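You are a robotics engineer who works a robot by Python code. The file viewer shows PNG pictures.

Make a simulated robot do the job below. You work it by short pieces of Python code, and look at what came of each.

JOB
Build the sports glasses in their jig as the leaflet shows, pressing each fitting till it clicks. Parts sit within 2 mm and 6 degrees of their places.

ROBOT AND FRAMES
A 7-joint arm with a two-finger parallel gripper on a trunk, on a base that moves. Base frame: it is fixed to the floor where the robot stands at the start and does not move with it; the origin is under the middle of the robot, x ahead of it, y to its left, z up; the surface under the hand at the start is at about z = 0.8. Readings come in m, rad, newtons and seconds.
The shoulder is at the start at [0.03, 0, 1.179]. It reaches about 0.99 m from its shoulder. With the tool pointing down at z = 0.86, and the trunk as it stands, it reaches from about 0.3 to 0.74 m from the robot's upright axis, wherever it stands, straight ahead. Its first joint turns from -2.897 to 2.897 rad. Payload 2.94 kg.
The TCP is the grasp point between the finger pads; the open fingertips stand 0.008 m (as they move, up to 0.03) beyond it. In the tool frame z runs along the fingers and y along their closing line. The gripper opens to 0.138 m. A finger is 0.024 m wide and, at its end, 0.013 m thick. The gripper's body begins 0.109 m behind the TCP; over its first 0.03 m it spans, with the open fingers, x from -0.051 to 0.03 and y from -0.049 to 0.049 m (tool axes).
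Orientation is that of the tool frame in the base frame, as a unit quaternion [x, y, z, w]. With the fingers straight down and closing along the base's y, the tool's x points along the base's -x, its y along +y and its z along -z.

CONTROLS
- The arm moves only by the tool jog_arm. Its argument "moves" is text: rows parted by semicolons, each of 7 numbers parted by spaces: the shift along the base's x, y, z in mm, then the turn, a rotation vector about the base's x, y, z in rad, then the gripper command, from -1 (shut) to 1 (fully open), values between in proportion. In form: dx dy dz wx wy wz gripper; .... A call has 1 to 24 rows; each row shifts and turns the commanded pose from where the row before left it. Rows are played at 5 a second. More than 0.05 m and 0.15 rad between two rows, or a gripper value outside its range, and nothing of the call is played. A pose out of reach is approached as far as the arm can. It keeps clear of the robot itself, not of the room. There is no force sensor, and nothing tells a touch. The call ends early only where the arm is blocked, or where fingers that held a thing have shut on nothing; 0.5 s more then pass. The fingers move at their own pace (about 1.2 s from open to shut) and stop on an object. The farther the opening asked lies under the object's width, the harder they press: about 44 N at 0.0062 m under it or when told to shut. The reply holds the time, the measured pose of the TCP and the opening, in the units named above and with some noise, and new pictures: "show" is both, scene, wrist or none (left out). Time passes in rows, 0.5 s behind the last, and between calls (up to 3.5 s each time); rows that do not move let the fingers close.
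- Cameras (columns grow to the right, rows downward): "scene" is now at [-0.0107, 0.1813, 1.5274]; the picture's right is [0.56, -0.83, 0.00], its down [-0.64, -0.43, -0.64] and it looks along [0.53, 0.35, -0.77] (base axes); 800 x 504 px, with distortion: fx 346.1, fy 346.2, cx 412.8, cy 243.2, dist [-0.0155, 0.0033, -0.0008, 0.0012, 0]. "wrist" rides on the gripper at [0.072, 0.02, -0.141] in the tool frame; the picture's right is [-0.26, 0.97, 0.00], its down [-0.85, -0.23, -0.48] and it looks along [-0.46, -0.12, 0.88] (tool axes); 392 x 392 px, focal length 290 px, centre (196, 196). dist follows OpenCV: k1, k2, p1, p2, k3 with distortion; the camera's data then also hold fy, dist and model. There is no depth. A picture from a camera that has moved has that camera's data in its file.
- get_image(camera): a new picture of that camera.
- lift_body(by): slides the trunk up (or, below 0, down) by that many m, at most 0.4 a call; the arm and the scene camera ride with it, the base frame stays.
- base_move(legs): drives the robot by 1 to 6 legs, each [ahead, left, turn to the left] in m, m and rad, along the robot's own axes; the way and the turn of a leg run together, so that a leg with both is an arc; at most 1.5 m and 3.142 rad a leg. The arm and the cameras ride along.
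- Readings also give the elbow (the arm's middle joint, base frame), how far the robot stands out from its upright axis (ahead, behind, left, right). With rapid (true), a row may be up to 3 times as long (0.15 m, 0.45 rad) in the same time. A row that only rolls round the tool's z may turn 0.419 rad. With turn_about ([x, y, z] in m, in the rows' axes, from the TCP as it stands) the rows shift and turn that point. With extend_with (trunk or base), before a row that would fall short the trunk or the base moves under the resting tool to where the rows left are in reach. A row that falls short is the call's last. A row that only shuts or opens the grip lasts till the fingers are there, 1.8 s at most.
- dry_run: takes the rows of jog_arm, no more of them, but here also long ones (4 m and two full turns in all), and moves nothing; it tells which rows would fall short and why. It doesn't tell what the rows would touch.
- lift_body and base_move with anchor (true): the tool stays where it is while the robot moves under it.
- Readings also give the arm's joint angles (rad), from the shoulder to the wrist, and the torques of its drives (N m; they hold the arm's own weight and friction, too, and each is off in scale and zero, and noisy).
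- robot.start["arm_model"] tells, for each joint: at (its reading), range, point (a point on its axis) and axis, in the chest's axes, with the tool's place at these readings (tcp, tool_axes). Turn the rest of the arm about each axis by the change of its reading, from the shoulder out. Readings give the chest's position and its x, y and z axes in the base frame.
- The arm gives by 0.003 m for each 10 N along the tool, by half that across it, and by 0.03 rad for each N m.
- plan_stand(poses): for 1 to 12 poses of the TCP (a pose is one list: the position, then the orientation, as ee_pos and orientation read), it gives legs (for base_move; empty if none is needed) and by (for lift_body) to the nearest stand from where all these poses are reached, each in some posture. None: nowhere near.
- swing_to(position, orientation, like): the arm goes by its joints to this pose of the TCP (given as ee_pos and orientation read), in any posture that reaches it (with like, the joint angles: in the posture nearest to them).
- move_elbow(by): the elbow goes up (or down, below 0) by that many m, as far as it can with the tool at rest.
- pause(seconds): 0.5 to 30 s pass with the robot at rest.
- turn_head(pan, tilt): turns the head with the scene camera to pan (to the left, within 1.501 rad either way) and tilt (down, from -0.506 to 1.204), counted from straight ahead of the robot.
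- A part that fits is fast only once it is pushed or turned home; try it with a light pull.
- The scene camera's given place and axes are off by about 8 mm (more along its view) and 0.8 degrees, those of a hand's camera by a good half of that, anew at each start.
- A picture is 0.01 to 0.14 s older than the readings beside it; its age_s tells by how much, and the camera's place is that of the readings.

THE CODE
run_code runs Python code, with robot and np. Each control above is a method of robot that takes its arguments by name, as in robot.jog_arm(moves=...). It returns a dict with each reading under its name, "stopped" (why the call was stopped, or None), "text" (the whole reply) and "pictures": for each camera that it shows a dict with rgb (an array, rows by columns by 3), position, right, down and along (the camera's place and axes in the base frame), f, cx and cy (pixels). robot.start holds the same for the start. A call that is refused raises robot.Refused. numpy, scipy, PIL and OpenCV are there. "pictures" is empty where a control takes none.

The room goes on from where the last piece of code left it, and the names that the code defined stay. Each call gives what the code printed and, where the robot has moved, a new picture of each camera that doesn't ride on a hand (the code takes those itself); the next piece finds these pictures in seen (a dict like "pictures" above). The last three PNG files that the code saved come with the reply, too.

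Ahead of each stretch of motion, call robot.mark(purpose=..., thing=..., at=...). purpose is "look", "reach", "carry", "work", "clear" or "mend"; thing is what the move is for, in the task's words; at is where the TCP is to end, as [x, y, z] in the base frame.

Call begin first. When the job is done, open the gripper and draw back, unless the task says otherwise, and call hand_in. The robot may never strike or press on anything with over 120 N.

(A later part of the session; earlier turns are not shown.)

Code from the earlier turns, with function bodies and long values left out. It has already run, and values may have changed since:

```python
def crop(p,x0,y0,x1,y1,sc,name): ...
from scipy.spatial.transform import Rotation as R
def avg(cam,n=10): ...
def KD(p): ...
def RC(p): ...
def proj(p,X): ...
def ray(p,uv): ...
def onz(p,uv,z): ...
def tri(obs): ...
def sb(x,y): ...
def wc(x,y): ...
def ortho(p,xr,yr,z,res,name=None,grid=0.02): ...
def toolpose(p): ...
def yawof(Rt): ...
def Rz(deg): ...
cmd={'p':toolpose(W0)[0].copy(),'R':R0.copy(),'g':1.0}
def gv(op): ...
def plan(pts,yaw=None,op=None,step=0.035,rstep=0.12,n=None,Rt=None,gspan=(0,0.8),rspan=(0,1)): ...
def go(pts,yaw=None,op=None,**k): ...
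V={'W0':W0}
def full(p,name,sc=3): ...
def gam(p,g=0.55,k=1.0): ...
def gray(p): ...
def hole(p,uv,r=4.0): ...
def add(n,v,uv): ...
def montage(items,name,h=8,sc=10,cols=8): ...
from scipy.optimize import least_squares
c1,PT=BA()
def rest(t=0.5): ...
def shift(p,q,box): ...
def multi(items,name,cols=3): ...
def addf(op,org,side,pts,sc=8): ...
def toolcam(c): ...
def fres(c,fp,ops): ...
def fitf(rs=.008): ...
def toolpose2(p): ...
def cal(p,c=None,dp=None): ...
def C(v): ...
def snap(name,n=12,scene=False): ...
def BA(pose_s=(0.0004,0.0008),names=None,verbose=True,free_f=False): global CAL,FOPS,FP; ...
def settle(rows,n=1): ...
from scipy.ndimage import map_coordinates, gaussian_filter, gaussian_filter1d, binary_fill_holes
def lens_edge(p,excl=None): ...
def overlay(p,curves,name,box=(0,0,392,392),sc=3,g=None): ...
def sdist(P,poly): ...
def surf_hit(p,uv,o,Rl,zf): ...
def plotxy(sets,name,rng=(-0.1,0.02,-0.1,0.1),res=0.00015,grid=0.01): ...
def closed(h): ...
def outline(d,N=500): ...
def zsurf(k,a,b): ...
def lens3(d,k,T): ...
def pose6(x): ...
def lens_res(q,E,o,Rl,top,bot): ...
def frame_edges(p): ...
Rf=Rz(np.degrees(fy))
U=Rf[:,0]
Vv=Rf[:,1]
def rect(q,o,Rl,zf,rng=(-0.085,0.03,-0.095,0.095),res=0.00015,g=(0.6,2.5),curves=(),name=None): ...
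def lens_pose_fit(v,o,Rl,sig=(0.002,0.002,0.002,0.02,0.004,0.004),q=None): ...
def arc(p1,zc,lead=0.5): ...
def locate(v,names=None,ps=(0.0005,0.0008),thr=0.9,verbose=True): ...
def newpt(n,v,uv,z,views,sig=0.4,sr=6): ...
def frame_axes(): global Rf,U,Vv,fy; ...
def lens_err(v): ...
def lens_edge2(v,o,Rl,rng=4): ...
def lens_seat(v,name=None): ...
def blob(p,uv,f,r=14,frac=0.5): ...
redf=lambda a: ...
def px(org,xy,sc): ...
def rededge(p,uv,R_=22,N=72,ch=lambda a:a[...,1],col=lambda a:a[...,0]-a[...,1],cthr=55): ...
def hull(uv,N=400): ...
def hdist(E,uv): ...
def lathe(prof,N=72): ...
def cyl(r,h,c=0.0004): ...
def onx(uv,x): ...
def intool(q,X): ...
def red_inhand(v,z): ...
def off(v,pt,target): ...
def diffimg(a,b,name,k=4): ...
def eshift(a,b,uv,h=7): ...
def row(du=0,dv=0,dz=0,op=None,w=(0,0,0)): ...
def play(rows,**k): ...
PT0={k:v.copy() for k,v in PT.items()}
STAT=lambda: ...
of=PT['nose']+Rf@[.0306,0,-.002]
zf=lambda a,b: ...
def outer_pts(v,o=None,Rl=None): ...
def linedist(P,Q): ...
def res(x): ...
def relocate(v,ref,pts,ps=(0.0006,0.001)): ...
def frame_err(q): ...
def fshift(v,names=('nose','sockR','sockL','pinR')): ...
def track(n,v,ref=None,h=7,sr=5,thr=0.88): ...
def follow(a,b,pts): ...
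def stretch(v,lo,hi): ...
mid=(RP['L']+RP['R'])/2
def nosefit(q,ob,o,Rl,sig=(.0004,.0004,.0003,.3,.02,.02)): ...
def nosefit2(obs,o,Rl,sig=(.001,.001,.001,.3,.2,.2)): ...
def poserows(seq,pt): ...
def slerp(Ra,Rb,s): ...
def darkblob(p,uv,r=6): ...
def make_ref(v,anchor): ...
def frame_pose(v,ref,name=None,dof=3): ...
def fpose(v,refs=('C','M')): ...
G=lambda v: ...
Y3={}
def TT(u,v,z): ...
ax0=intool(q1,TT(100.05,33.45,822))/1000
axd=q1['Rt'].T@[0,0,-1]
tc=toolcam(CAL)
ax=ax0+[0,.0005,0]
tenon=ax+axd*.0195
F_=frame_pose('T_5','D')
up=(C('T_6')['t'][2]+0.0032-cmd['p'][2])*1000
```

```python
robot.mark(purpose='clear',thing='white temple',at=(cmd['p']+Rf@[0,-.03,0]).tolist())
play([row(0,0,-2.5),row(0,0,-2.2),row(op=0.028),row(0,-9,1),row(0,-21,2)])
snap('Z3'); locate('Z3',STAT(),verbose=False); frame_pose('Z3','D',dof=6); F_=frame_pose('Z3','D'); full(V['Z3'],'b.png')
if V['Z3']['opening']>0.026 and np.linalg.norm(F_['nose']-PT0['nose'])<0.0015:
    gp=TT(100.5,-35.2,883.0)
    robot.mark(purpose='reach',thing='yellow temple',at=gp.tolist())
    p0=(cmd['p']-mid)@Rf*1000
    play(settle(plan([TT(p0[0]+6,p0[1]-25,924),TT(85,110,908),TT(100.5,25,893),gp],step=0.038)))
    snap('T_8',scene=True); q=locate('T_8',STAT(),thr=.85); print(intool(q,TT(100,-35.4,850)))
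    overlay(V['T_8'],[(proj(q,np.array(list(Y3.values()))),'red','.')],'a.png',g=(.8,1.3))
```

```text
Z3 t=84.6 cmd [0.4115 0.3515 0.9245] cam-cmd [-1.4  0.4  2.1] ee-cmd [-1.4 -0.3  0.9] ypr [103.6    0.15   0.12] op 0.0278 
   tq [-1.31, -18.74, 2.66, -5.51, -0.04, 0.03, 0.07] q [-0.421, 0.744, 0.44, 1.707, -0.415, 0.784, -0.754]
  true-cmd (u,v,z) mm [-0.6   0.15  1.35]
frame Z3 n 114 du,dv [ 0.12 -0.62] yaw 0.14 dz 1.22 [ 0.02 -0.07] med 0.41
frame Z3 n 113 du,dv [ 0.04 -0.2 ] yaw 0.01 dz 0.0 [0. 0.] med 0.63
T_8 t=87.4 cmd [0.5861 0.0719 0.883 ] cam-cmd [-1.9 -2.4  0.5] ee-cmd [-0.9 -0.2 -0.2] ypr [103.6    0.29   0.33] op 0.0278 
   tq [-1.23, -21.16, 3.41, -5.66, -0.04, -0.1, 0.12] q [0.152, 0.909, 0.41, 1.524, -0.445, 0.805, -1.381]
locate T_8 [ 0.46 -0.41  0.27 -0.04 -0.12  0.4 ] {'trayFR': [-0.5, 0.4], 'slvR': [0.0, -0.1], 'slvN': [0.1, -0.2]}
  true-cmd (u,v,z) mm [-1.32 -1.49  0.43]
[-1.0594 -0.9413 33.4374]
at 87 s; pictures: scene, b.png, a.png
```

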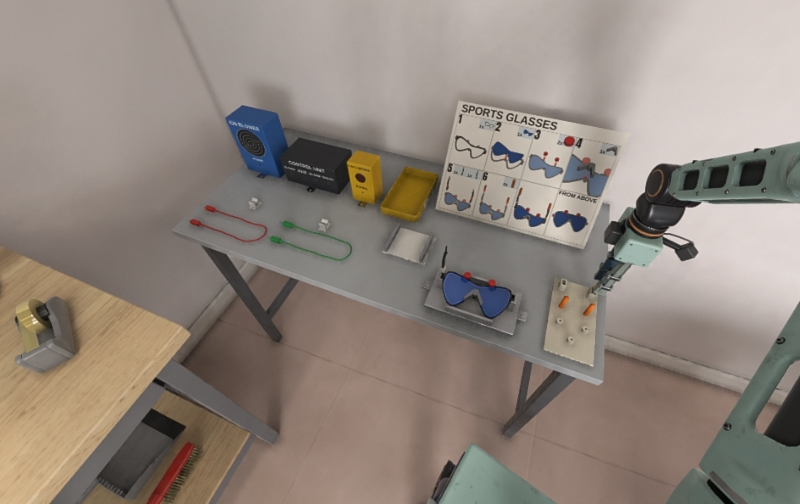

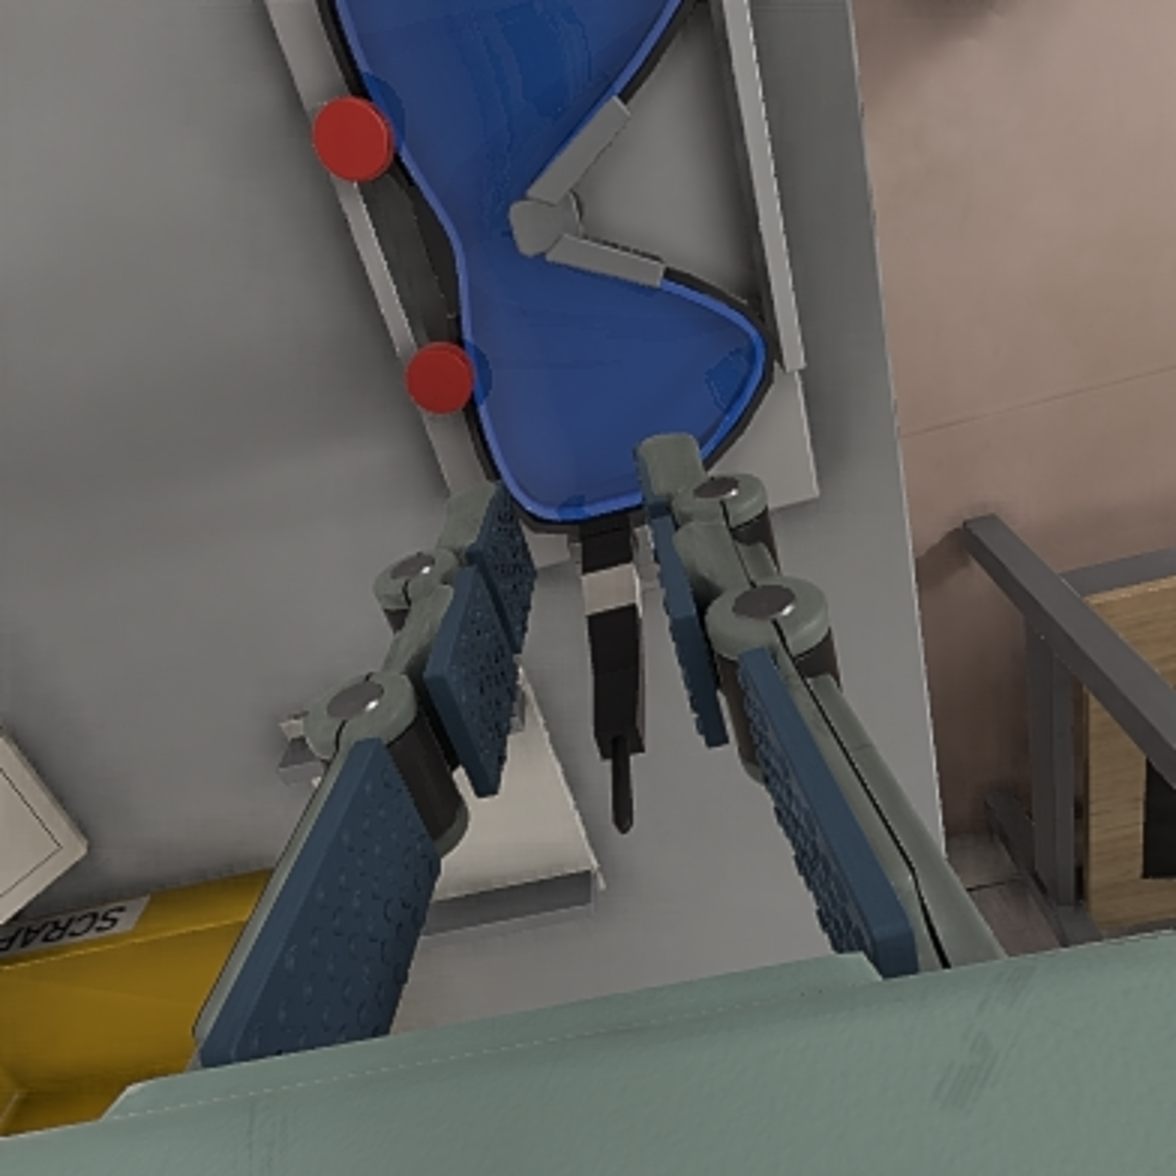

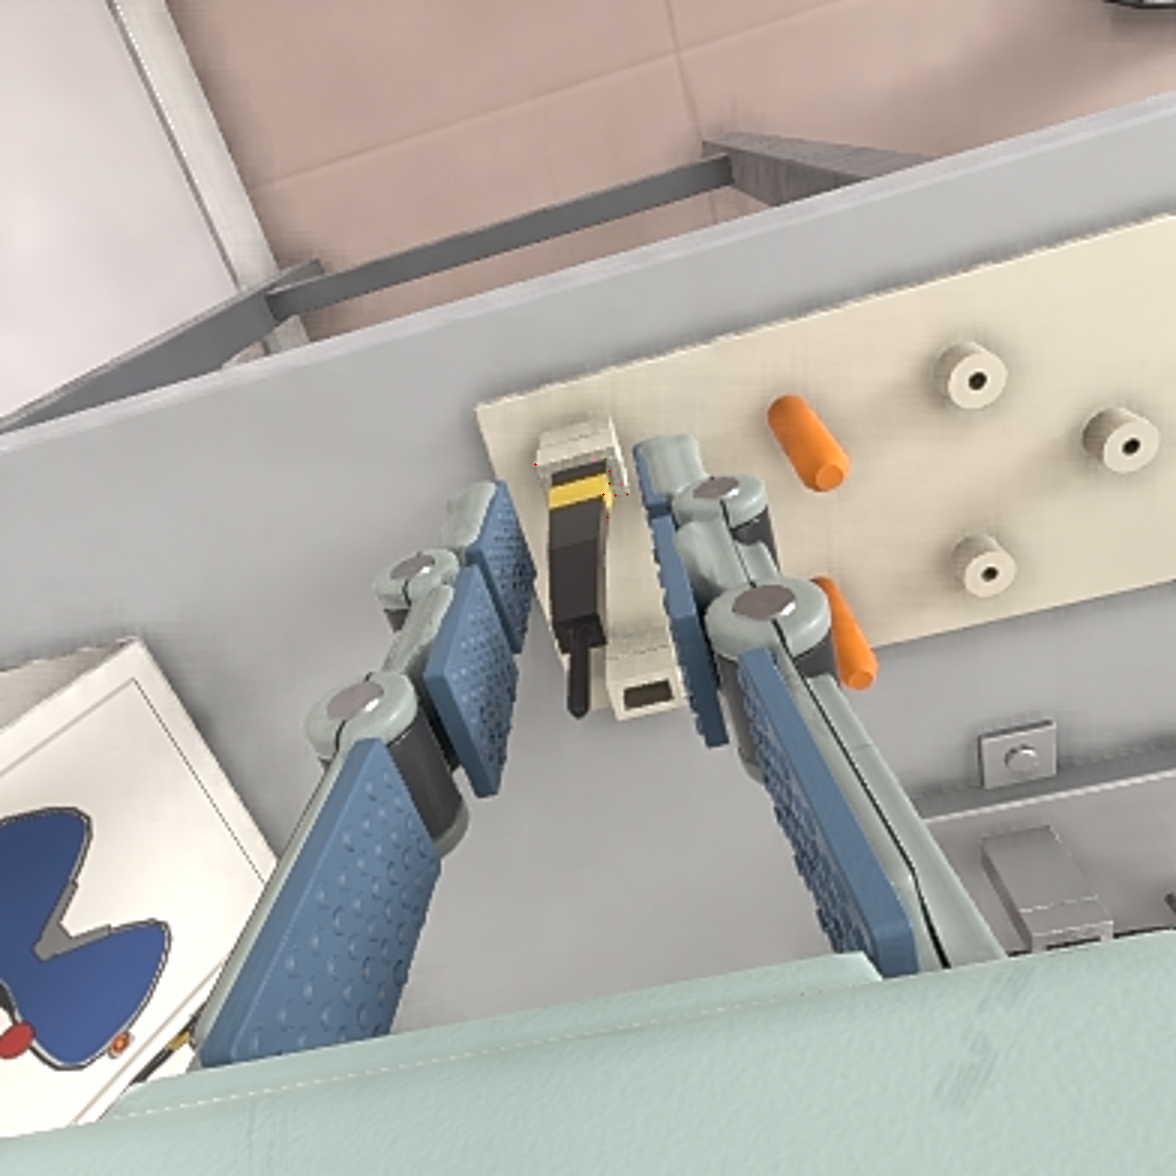

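```python
play([row(.8,.7,0,op=0.02),row(op=0.014),row(op=0.0)])
snap('T_9'); q=locate('T_9',STAT(),thr=.85); print(intool(q,TT(100,-35.4,850)))
if 0.008<V['T_9']['opening']<0.014:
    axY=intool(q,TT(100.05,-33.55,822))/1000; axY[1]=0.0001
    hp=F_['sockR']+Rf@[.0003,axY[0],0]; hp[2]=0.937
    robot.mark(purpose='carry',thing='yellow temple',at=[hp[0],hp[1],0.923])
    p0=cmd['p'].copy()
    play(settle(plan([p0+[0,0,.024]]+arc(hp,0.955),step=0.032)))
    snap('T_10',n=30,scene=True); q=locate('T_10',STAT())
    for r in ['C','Y']: F_=frame_pose('T_10',r)
    full(V['T_10'],'a.png')
    multi([(gam(V[v],.6,1.5),(170,130,220,245),9) for v in ['T_8','T_9','T_10']],'b.png',3)
    multi([(stretch('T_10',5,110),(175,135,213,170),19)],'c.png',1)
```

```text
T_9 t=88.5 cmd [0.5867 0.0728 0.883 ] cam-cmd [-0.1 -1.7  0.9] ee-cmd [-1.5 -0.4  0. ] ypr [103.61  -0.03  -0.07] op 0.012 
   tq [-0.5, -21.2, 3.19, -5.66, 0.04, -0.02, 0.04] q [0.145, 0.909, 0.407, 1.522, -0.449, 0.805, -1.374]
locate T_9 [-0.02 -0.12  0.53 -0.01  0.04  0.22] {'trayFR': [-0.2, 0.2], 'slvR': [0.0, -0.1], 'slvN': [0.2, -0.1]}
  true-cmd (u,v,z) mm [-1.05 -0.95  0.99]
[-0.0878  0.2547 33.9879]
T_10 t=91.4 cmd [0.4434 0.2191 0.937 ] cam-cmd [ 1.2 -2.   0.3] ee-cmd [-0.3 -1.2  0.4] ypr [103.57   0.05   0.07] op 0.012 
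   tq [-0.22, -17.61, 3.29, -5.52, 0.13, 0.07, 0.04] q [-0.119, 0.623, 0.461, 1.902, -0.41, 0.71, -0.99]
locate T_10 [-0.69 -0.15  0.15 -0.09  0.01  0.23] {'jigNR': [0.1, 0.1], 'jigFR': [0.6, 0.6], 'tabRN': [-0.2, -0.6], 'tabRF': [-0.0, 0.3], 'trayFL': [-0.2, -0.0], 'railRN': [-0.4, -0.4], 'wallNR': [0.5, -0.8]}
  true-cmd (u,v,z) mm [-0.68 -1.66  0.49]
frame T_10 n 201 du,dv [0.68 0.74] yaw -0.01 dz -0.0 [-0. -0.] med 1.19
frame T_10 n 198 du,dv [0.21 1.17] yaw 0.15 dz -0.0 [-0. -0.] med 1.61
at 91 s; pictures: scene, a.png, b.png, c.png
```

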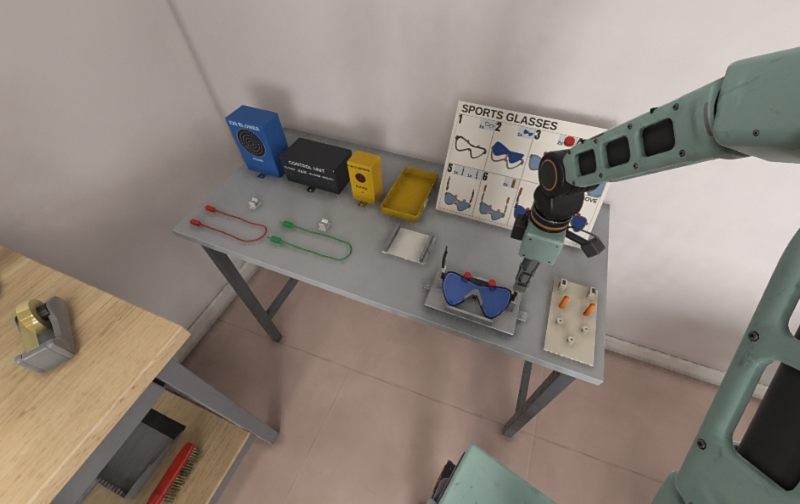

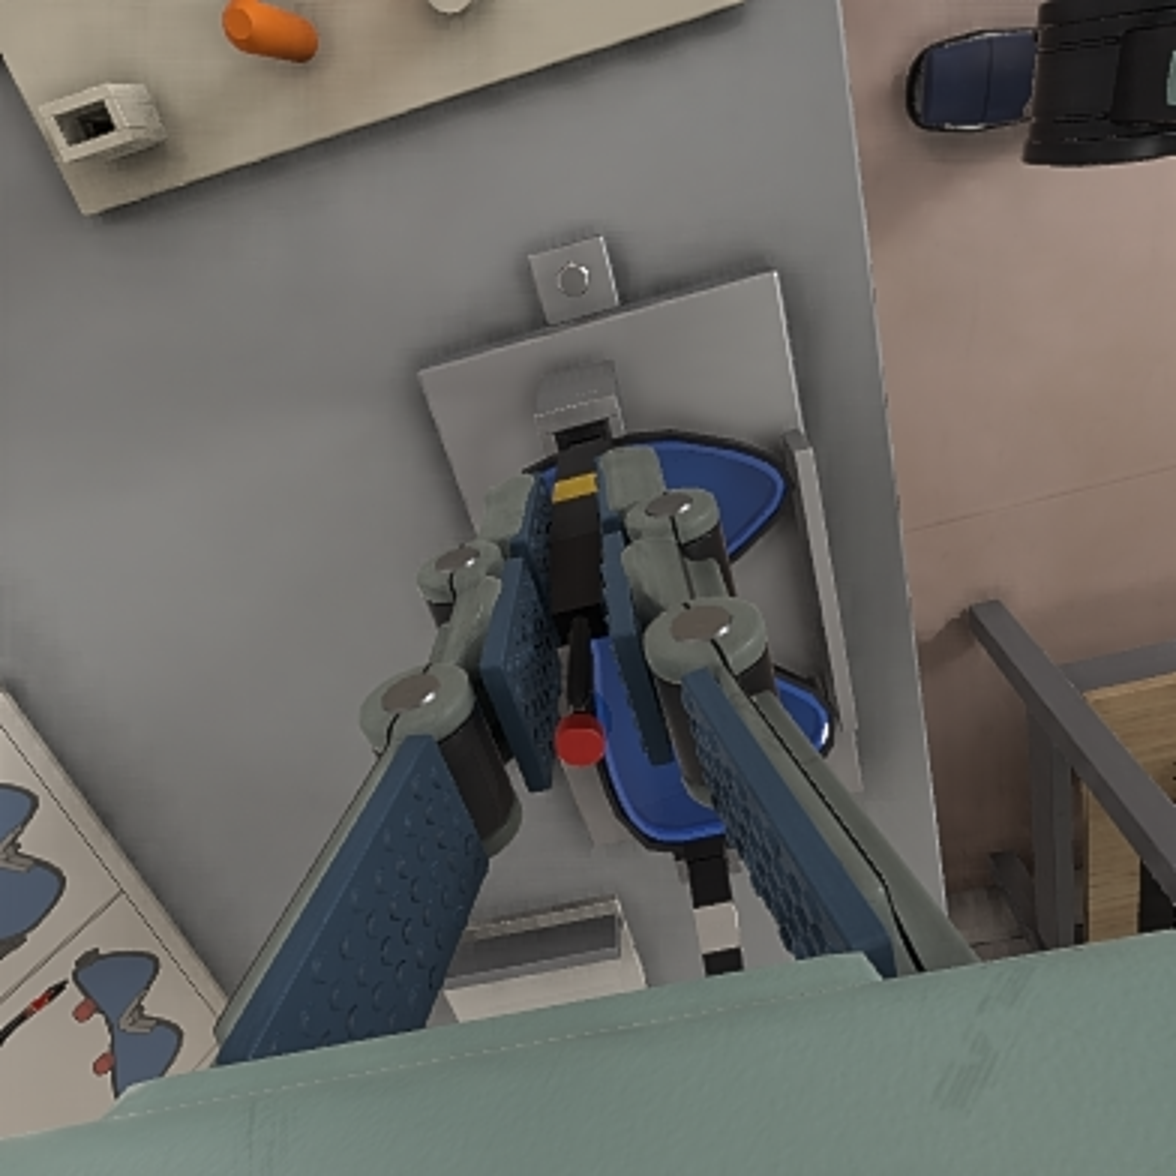

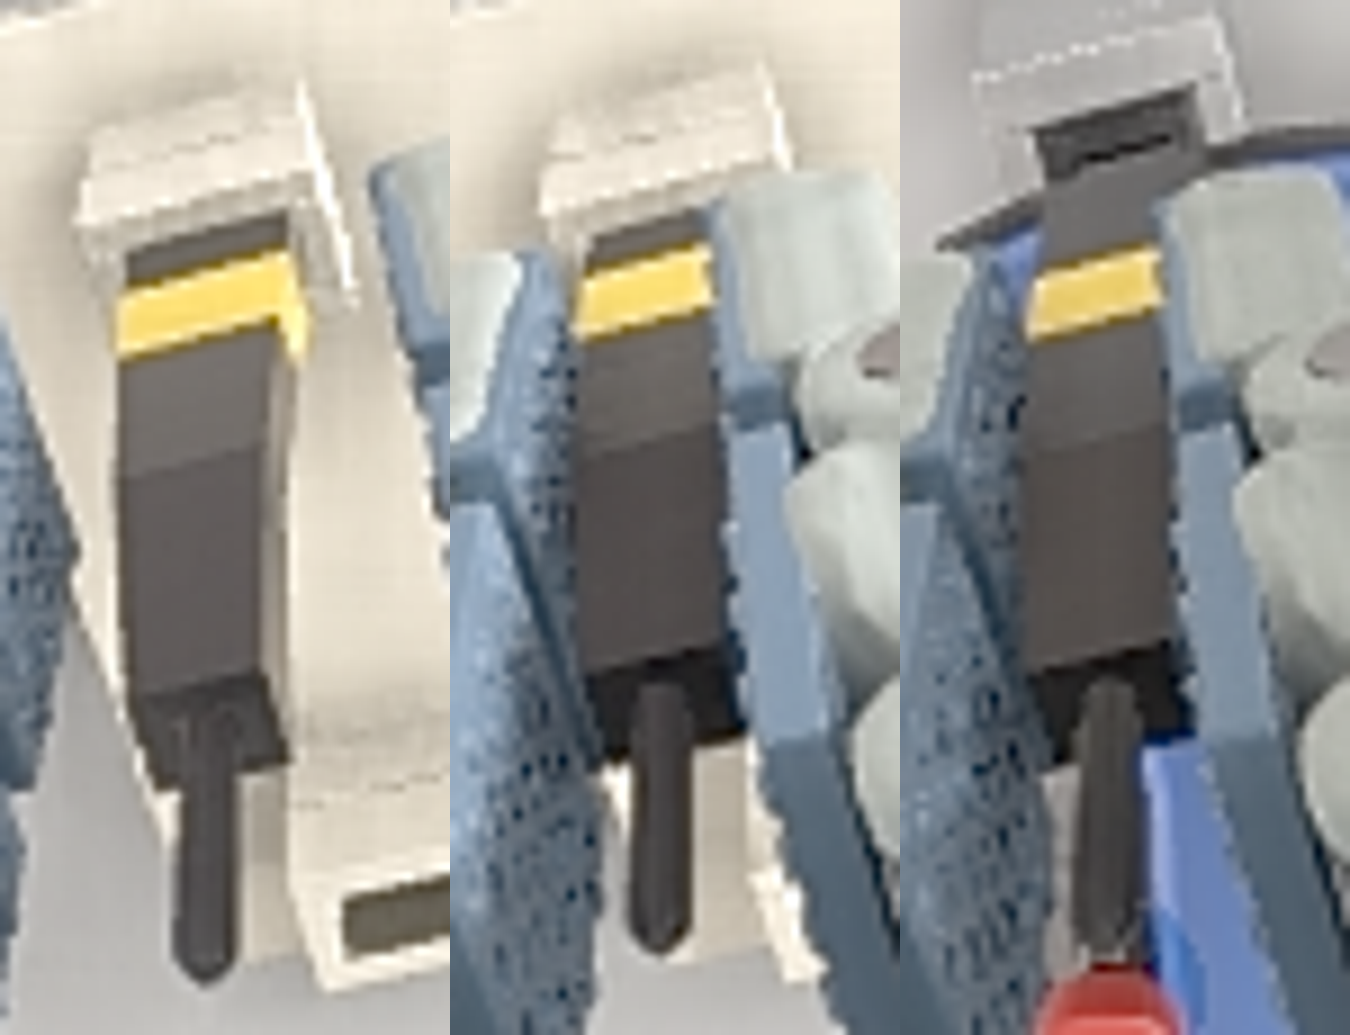

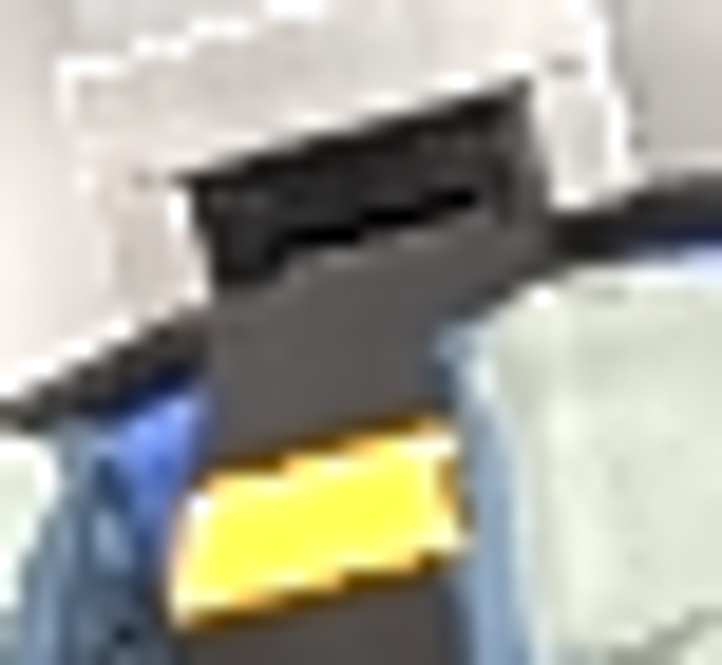

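```python
q=C('T_10'); a=onz(q,px((175,135),(266,240),19),.8503); b=onz(q,px((175,135),(482,181),19),.8503)
print((a-PT0['sockR'])@Rf*1000,(b-PT0['sockR'])@Rf*1000)
sR=(a+b)/2+Vv*0.002-U*0.0002
def onzt(uv,z):
    d=ray(tc,uv)[0]; return (tc['position']+d*(z-tc['position'][2])/d[2])
zt=axY[2]+.0195
ta,tb=onzt(px((175,135),(285,268),19),zt),onzt(px((175,135),(490,211),19),zt); print(ta*1000,tb*1000,axY*1000)
print('white:',onzt(px((175,130),(250,285),19),.081)*1000,onzt(px((175,130),(462,228),19),.081)*1000,tenon*1000)
tenY=axY+[0,0,.0195]; tenY2=(ta+tb)/2-[.0017,0,0]
e=off('T_10',tenY,sR); e2=off('T_10',tenY2,sR)
print('post',(onz(q,px((175,135),(55,70),19),PT['postRF'][2])-PT['postRF'])@Rf*1000)
multi([(stretch('T_10',10,70),(180,137,208,157),24),(stretch('T_3',5,60),(179,133,207,153),24)],'c.png',2)
```

```text
[ 4.7887 -3.0423 -0.0055] [-4.8601 -3.0839 -0.0055]
[-0.2395 -4.0614 81.4856] [-0.1647  4.9015 81.4856] [-1.9721  0.1    61.9856]
white: [ 3.5764 -4.457  81.    ] [ 3.5533  4.7066 81.    ] [ 1.9575  0.0923 80.9767]
T_10 part - target (u,v,z) mm [-0.24 -0.7   5.71]
T_10 part - target (u,v,z) mm [-0.56 -0.77  5.71]
post [ 0.3076 -0.1454  0.    ]
at 91 s; pictures: c.png
```

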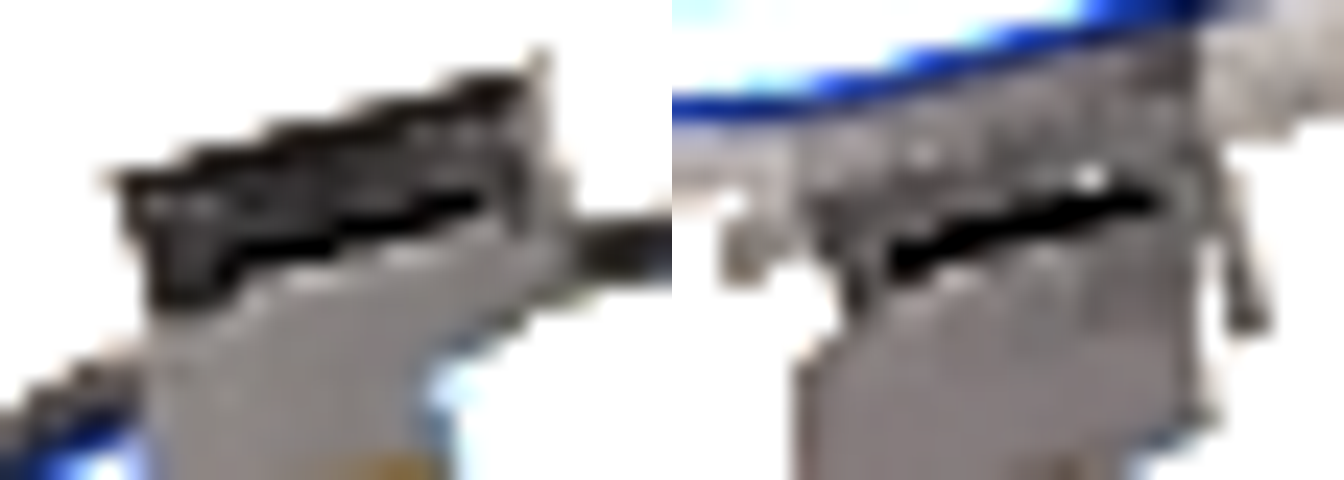

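```python
play([row(.3,.75,-2),row(0,0,-2.3)])
snap('T_11',n=30); q=locate('T_11',STAT(),verbose=False); tenY=(tenY+tenY2)/2; e=off('T_11',tenY,sR)
print(eshift('T_10','T_11',(193,139),9),proj(q,sR+[0,0,-.005]-Vv*.007)-proj(C('T_10'),sR+[0,0,-.005]-Vv*.007))
multi([(stretch('T_10',10,70),(180,137,208,157),24),(stretch('T_11',10,70),(180,137,208,157),24)],'c.png',2)
```

```text
T_11 t=92.3 cmd [0.4436 0.2199 0.9327] cam-cmd [-0.4 -1.7  1.5] ee-cmd [-0.5 -1.1  2. ] ypr [103.71   0.07  -0.02] op 0.012 
   tq [-0.38, -17.24, 2.75, -5.34, -0.02, -0.15, 0.07] q [-0.122, 0.63, 0.459, 1.899, -0.412, 0.707, -0.986]
  true-cmd (u,v,z) mm [-0.14 -1.38  2.08]
T_11 part - target (u,v,z) mm [0.4  0.18 3.  ]
[ 0.2805 -0.2366] [[ 0.6269 -0.3085]]
at 92 s; pictures: scene, c.png
```

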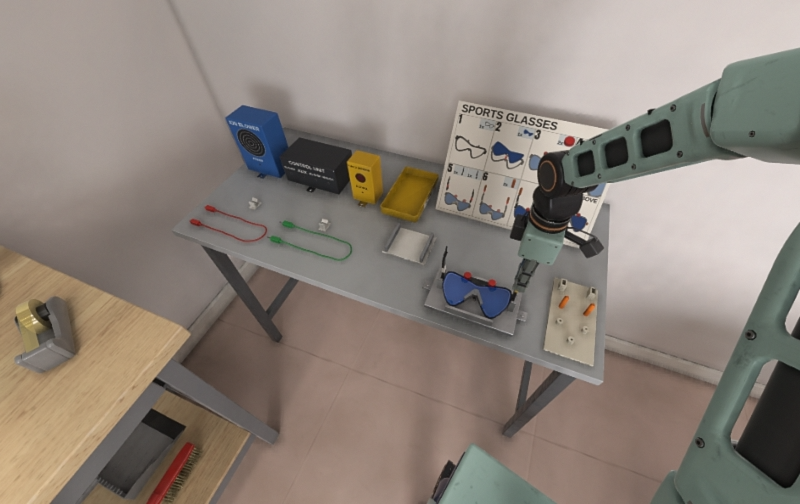

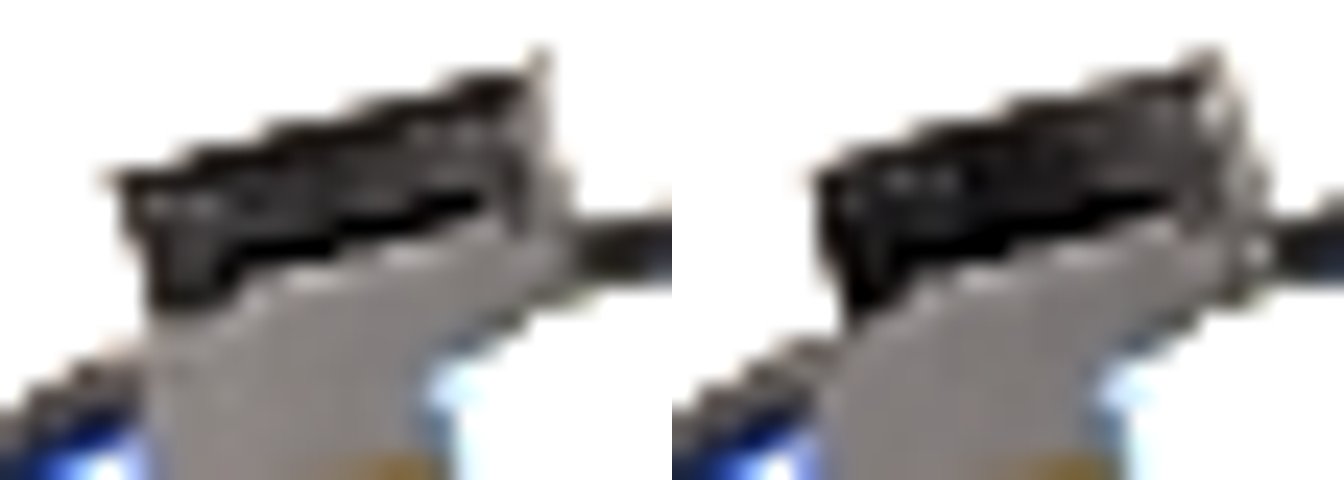

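```python
robot.mark(purpose='work',thing='yellow temple',at=(cmd['p']+[0,0,-.010]).tolist())
play([row(0,0,-2),row(0,0,-2.5),row(0,0,-3),row(0,0,-3),row(0,0,-1.5)])
snap('T_12'); q=locate('T_12',STAT(),verbose=False); e=off('T_12',tenY,sR)
print('band',eshift('T_11','T_12',(190,163),4))
if e[2]<-0.006:
    dn=(q['t'][2]-0.0095-cmd['p'][2])*1000
    play([row(0,0,dn/3)]*3)
    snap('T_13'); locate('T_13',STAT(),verbose=False); e=off('T_13',tenY,sR)
    up=(C('T_13')['t'][2]+0.0028-cmd['p'][2])*1000
    play([row(0,0,up*.38),row(0,0,up*.36),row(0,0,up*.26)])
    snap('T_14'); locate('T_14',STAT(),verbose=False); e=off('T_14',tenY,sR)
    follow('T_13','T_14',[('lobe',of+Rf@[-.074,-.046,.007],7),('redL',PT0['pinL']+[0,0,.005],8),('jigFR',PT['jigFR'],7),('jigNR',PT['jigNR'],7)])
    diffimg('T_13','T_14','a.png',3)
    multi([(gam(V[v],.6,1.8),(170,130,220,175),9) for v in ['T_12','T_13','T_14']],'b.png',3)
```

```text
T_12 t=93.6 cmd [0.4436 0.2199 0.9207] cam-cmd [ 0.1 -1.6  2.9] ee-cmd [-0.6  0.1  2.2] ypr [103.71  -0.28  -0.05] op 0.012 
   tq [-1.58, -15.18, 2.2, -3.76, 0.15, 0.14, 0.12] q [-0.136, 0.648, 0.443, 1.906, -0.429, 0.675, -0.97]
  true-cmd (u,v,z) mm [-0.65 -0.5   3.35]
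T_12 part - target (u,v,z) mm [ 0.35  0.94 -7.74]
band [ 0.1014 -0.042 ]
T_13 t=94.3 cmd [0.4436 0.2199 0.9145] cam-cmd [-0.1 -1.4  9. ] ee-cmd [-0.7  0.3  8.2] ypr [103.72  -0.39  -0.16] op 0.012 
   tq [-2.02, -8.58, 2.44, -2.31, 0.27, -0.8, -0.01] q [-0.141, 0.651, 0.44, 1.902, -0.433, 0.677, -0.965]
  true-cmd (u,v,z) mm [-0.7  -0.25  9.33]
T_13 part - target (u,v,z) mm [ 0.42  1.   -7.92]
T_14 t=95.5 cmd [0.4436 0.2199 0.9267] cam-cmd [-0.6 -0.6  1.5] ee-cmd [-0.4 -0.9  0.1] ypr [103.61  -0.04  -0.07] op 0.012 
   tq [-0.34, -17.11, 3.22, -5.14, 0.17, 0.16, 0.03] q [-0.133, 0.642, 0.449, 1.901, -0.422, 0.693, -0.976]
  true-cmd (u,v,z) mm [-0.52 -0.31  1.37]
T_14 part - target (u,v,z) mm [ 0.16  1.18 -3.74]
   lobe seen shift [-0.4  -0.15] if it stayed [-1.46 -2.17]
   redL seen shift [ 0.18 -0.4 ] if it stayed [-0.16 -2.81]
   jigFR seen shift [ 0.24 -1.38] if it stayed [ 0.16 -1.19]
   jigNR seen shift [-1.78 -1.2 ] if it stayed [-1.67 -1.07]
at 96 s; pictures: scene, a.png, b.png
```

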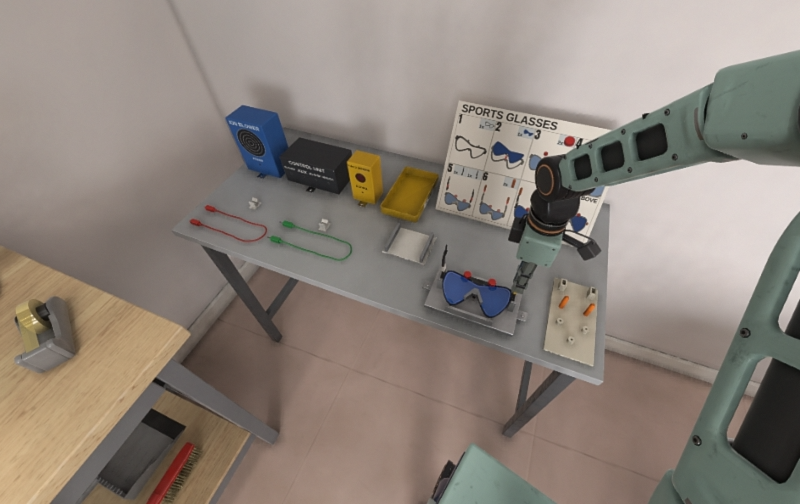

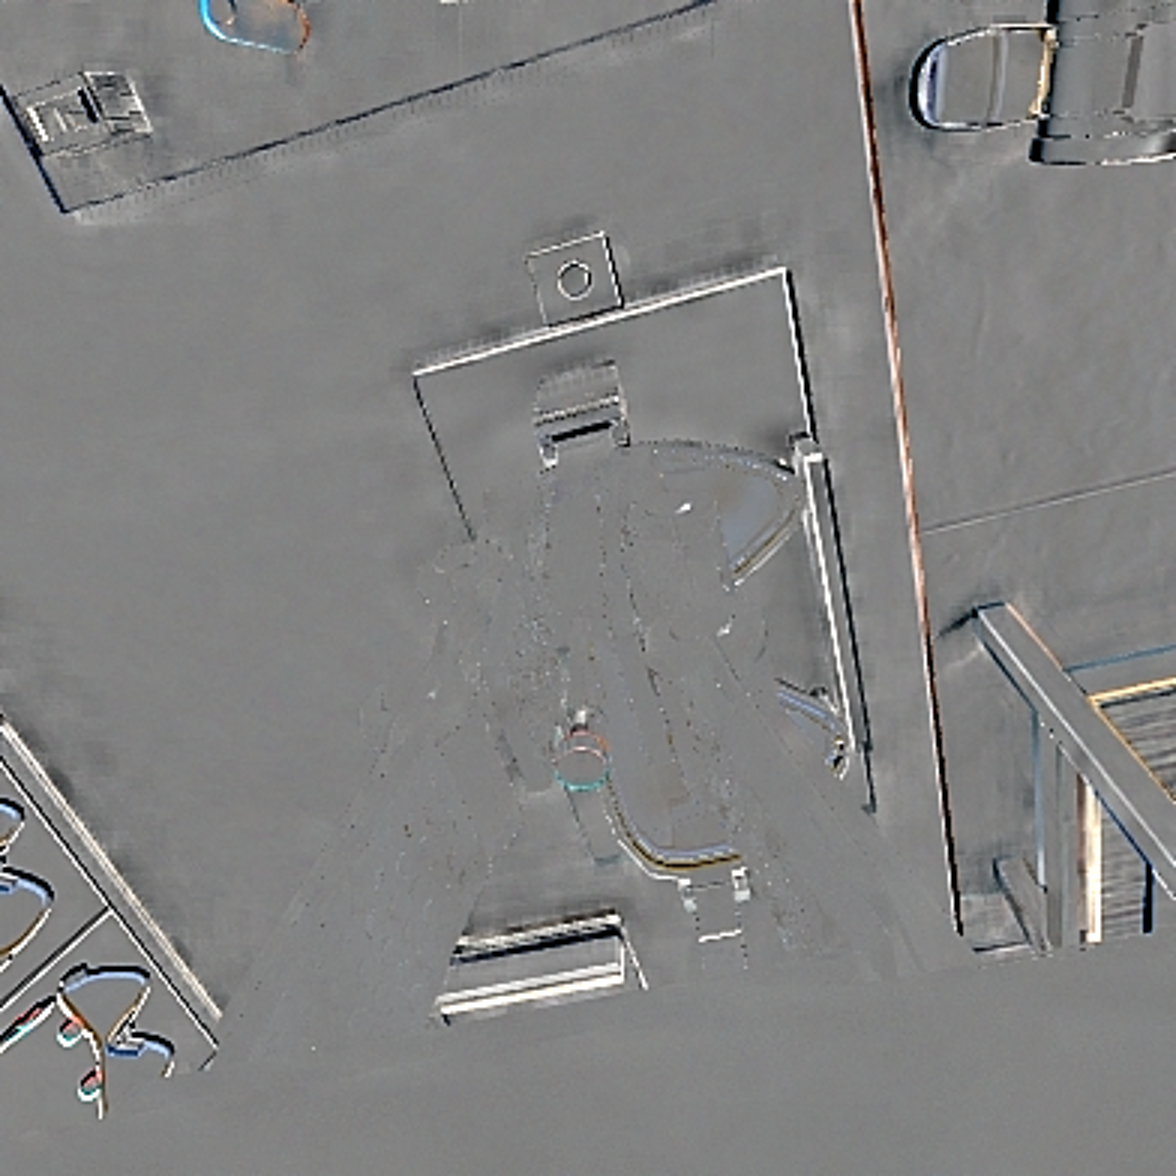

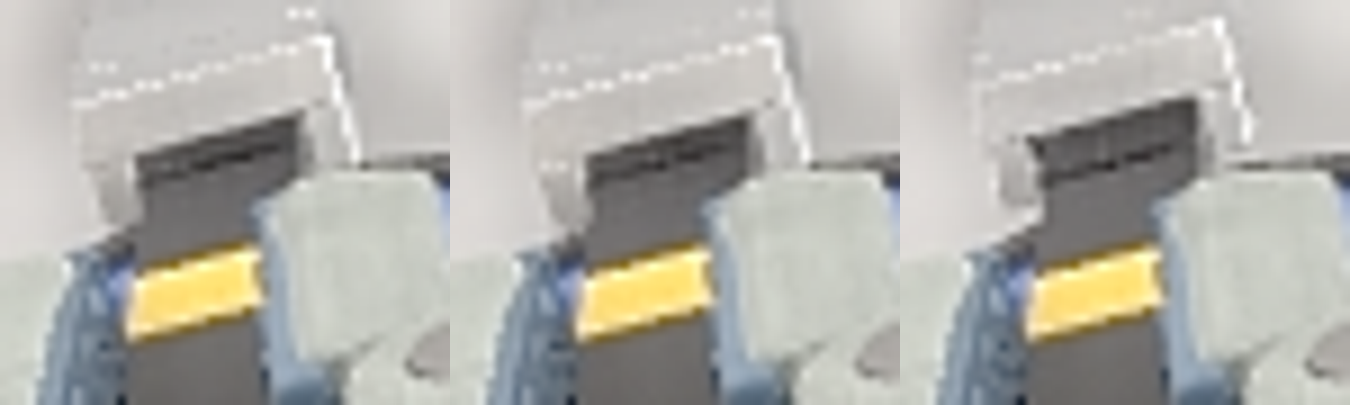

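```python
def or_edges(p,uv_hull,rng=3.5):
    a=p['rgb']; c=hull(uv_hull,120); t=np.roll(c,-1,0)-np.roll(c,1,0); t/=np.linalg.norm(t,axis=1,keepdims=True); n=np.c_[t[:,1],-t[:,0]]
    if ((c-c.mean(0))*n).sum()<0: n=-n
    smp=lambda im,P:map_coordinates(im,[P[...,1],P[...,0]],order=3,mode='nearest')
    s=np.arange(-rng,rng+.01,.1); P=c[:,None]+s[None,:,None]*n[:,None]
    ch=a[...,0]-a[...,2]; gr=-np.gradient(smp(gaussian_filter(ch,.5),P),axis=1); k=gr.argmax(1); E=c+s[k][:,None]*n
    ok=(gr.max(1)>1)&(k>1)&(k<len(s)-2)&(smp(ch,E+3*n)>-2)&(smp(a[...,0]-a[...,1],E+3*n)>-1)&(smp(ch,E-2*n)>45)&(E.min(1)>3)
    return E[ok]
zs=np.array([0,.002,.008,.016,.024,.032,.038,.042,.045])
def tipmodel(r,H): return lathe(list(zip(r,zs*H/.045)),36)
r0=np.array([.005,.0055,.0058,.0058,.0058,.0058,.0056,.0048,.0032])
TB={'L':TT(45,28,798),'R':TT(45,-28,798)}
tv={'L':['A','P','N4','T_1','W0'],'R':['A','P','Q','N4','T_1','T_8','W0']}
x=np.r_[TB['L'][:2],TB['R'][:2],.798,.045,r0,0,0,0,0]
def tipw(x,i): return np.r_[x[2*i:2*i+2],x[4]]+tipmodel(x[6:15],x[5])@R.from_rotvec([*x[15+2*i:17+2*i],0]).as_matrix().T
for it in range(2):
    ED={(i,v):or_edges(V[v],proj(C(v),tipw(x,i))) for i,k in enumerate('LR') for v in tv[k]}; CQ={v:C(v) for i,v in ED}
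    s=least_squares(lambda x:np.r_[np.concatenate([hdist(E,proj(CQ[v],tipw(x,i)))/.5 for (i,v),E in ED.items()]),(x[6:15]-r0)/.0007,x[15:]/.02],x,loss='soft_l1',x_scale=1e-3); x=s.x
print([((np.r_[x[2*i:2*i+2],x[4]]-mid)@Rf*1000).round(1) for i in (0,1)],x[5]*1000,x[6:15]*1000,np.degrees(x[15:]),np.median(abs(s.fun)))
TX=x; TM=tipmodel(x[6:15],x[5]); TH=x[5]
TB={k:np.r_[x[2*i:2*i+2],x[4]]+R.from_rotvec([*x[15+2*i:17+2*i],0]).apply([0,0,.028])-[0,0,.028] for i,k in enumerate('LR')}
multi([(gam(V['T_8'],.8,1.3),(250,125,292,170),14),(gam(V['N4'],.8,1.3),(85,155,127,200),14)],'a.png',2)
crop(gam(V['T_10'],.8,1.3),0,225,75,385,8,'b.png')
```

```text
[array([ 45.1,  27.8, 799.9]), array([ 45.2, -28.3, 799.9])] 42.45627076526084 [5.2824 5.274  5.2919 5.2904 5.2803 5.3203 5.3275 5.1441 3.9165] [-0.0496 -0.4611 -0.1473 -0.4187] 0.40383258997798066
at 96 s; pictures: a.png, b.png
```

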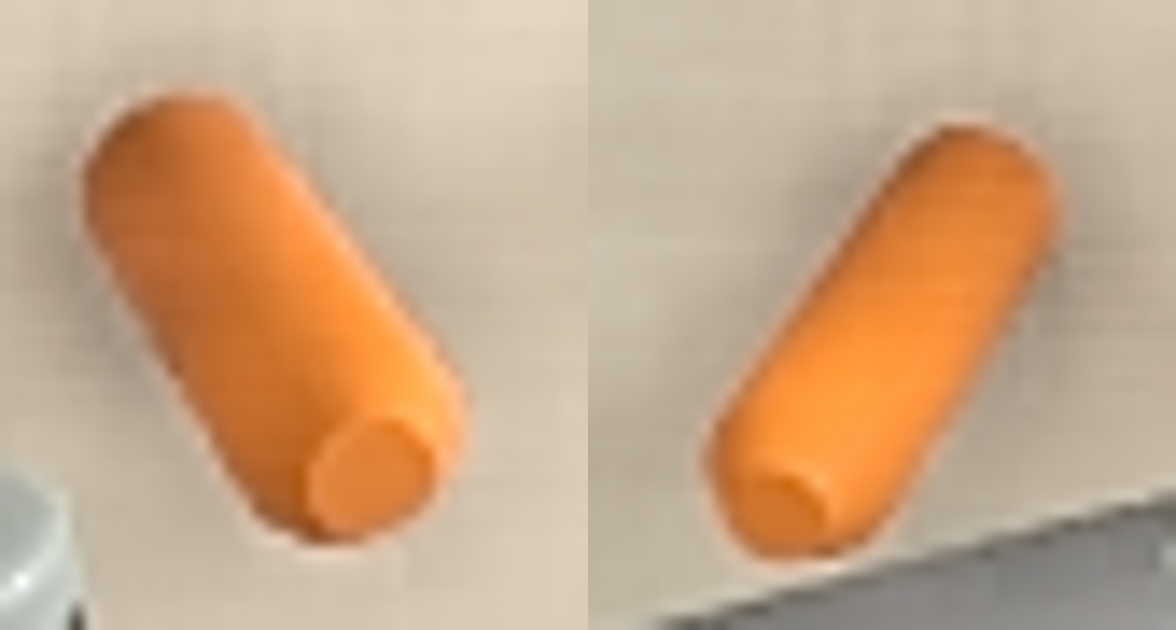

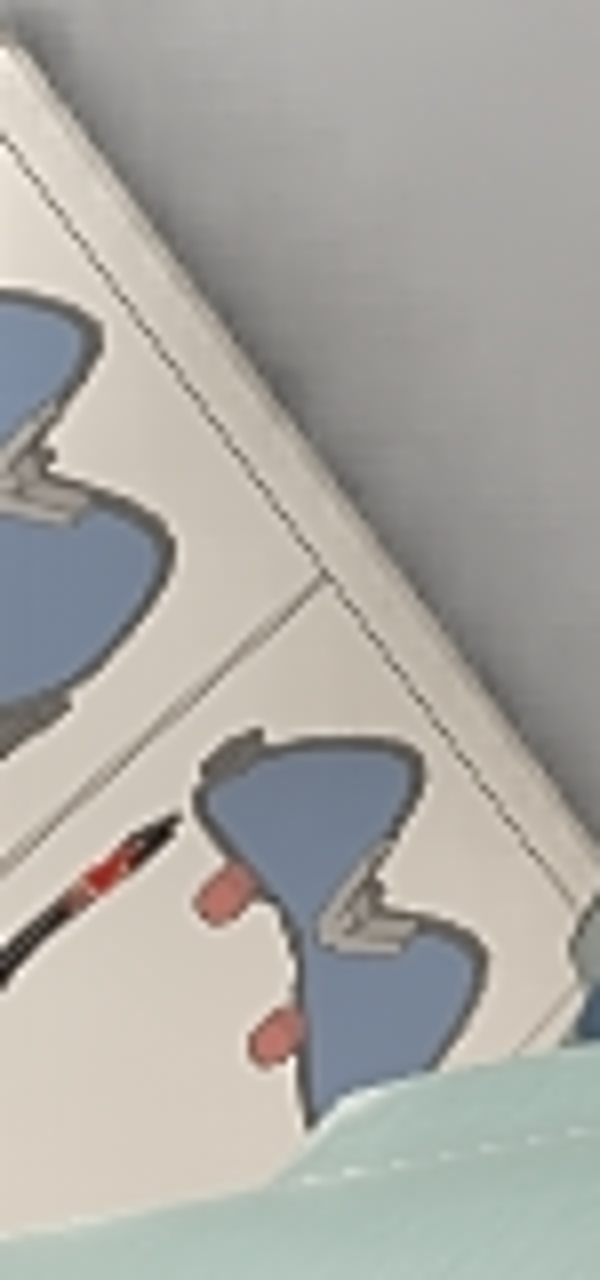

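```python
robot.mark(purpose='clear',thing='yellow temple',at=(cmd['p']+Rf@[0,-.03,0]).tolist())
play([row(0,0,-2.5),row(0,0,-2.2),row(op=0.026),row(0,-9,1),row(0,-21,0)])
snap('Z4',scene=True); q=locate('Z4',STAT(),verbose=False)
overlay(V['Z4'],[(proj(q,[PT0['sockR']+Rf@[0,-.0006,.1065],PT0['pinL']+[0,0,.007],PT0['pinR']+[0,0,.007]]),'yellow','+')],'b.png')
if V['Z4']['opening']>0.024:
    gp=TB['L']+Rf@[.0008,.0003,0]; gp[2]=0.850
    robot.mark(purpose='reach',thing='orange temple tip',at=gp.tolist())
    p0=(cmd['p']-mid)@Rf*1000
    play(settle(plan([TT(p0[0]+8,p0[1]-22,920),TT(43,42,900),gp+[0,0,.028],gp],step=0.032)))
    snap('O1',scene=True); q=locate('O1',STAT(),thr=.85); print(intool(q,TB['L']+[0,0,.028]))
    overlay(V['O1'],[(hull(proj(q,tipw(TX,i))),'blue','l') for i in (0,1)],'a.png',g=(.8,1.3))
```

```text
Z4 t=97.2 cmd [0.4506 0.1907 0.923 ] cam-cmd [ 0.8 -2.3  1.6] ee-cmd [-0.6 -1.7  0.9] ypr [103.6   -0.19   0.11] op 0.0257 
   tq [-1.24, -17.13, 2.71, -5.46, -0.07, 0.13, 0.05] q [-0.063, 0.634, 0.447, 1.93, -0.426, 0.665, -1.037]
  true-cmd (u,v,z) mm [-0.38 -2.07  1.52]
O1 t=98.9 cmd [0.5179 0.1208 0.85  ] cam-cmd [ 2.1 -1.3  2.6] ee-cmd [0.8 0.2 0.9] ypr [103.57   0.18   0.  ] op 0.0257 
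   tq [-1.49, -20.24, 2.79, -4.46, -0.07, -0.08, 0.09] q [0.044, 0.859, 0.375, 1.752, -0.49, 0.625, -1.192]
locate O1 [-0.33  0.18  0.38  0.16 -0.    0.24] {'jigNR': [0.4, -0.2], 'jigFR': [-0.3, 1.0], 'trayNL': [-0.3, -0.1], 'trayFR': [0.1, 0.1], 'slvR': [-0.0, 0.1], 'slvN': [0.2, -0.2]}
  true-cmd (u,v,z) mm [ 0.99 -0.64  2.12]
[-0.3174  1.7205 24.248 ]
at 99 s; pictures: scene, b.png, a.png
```

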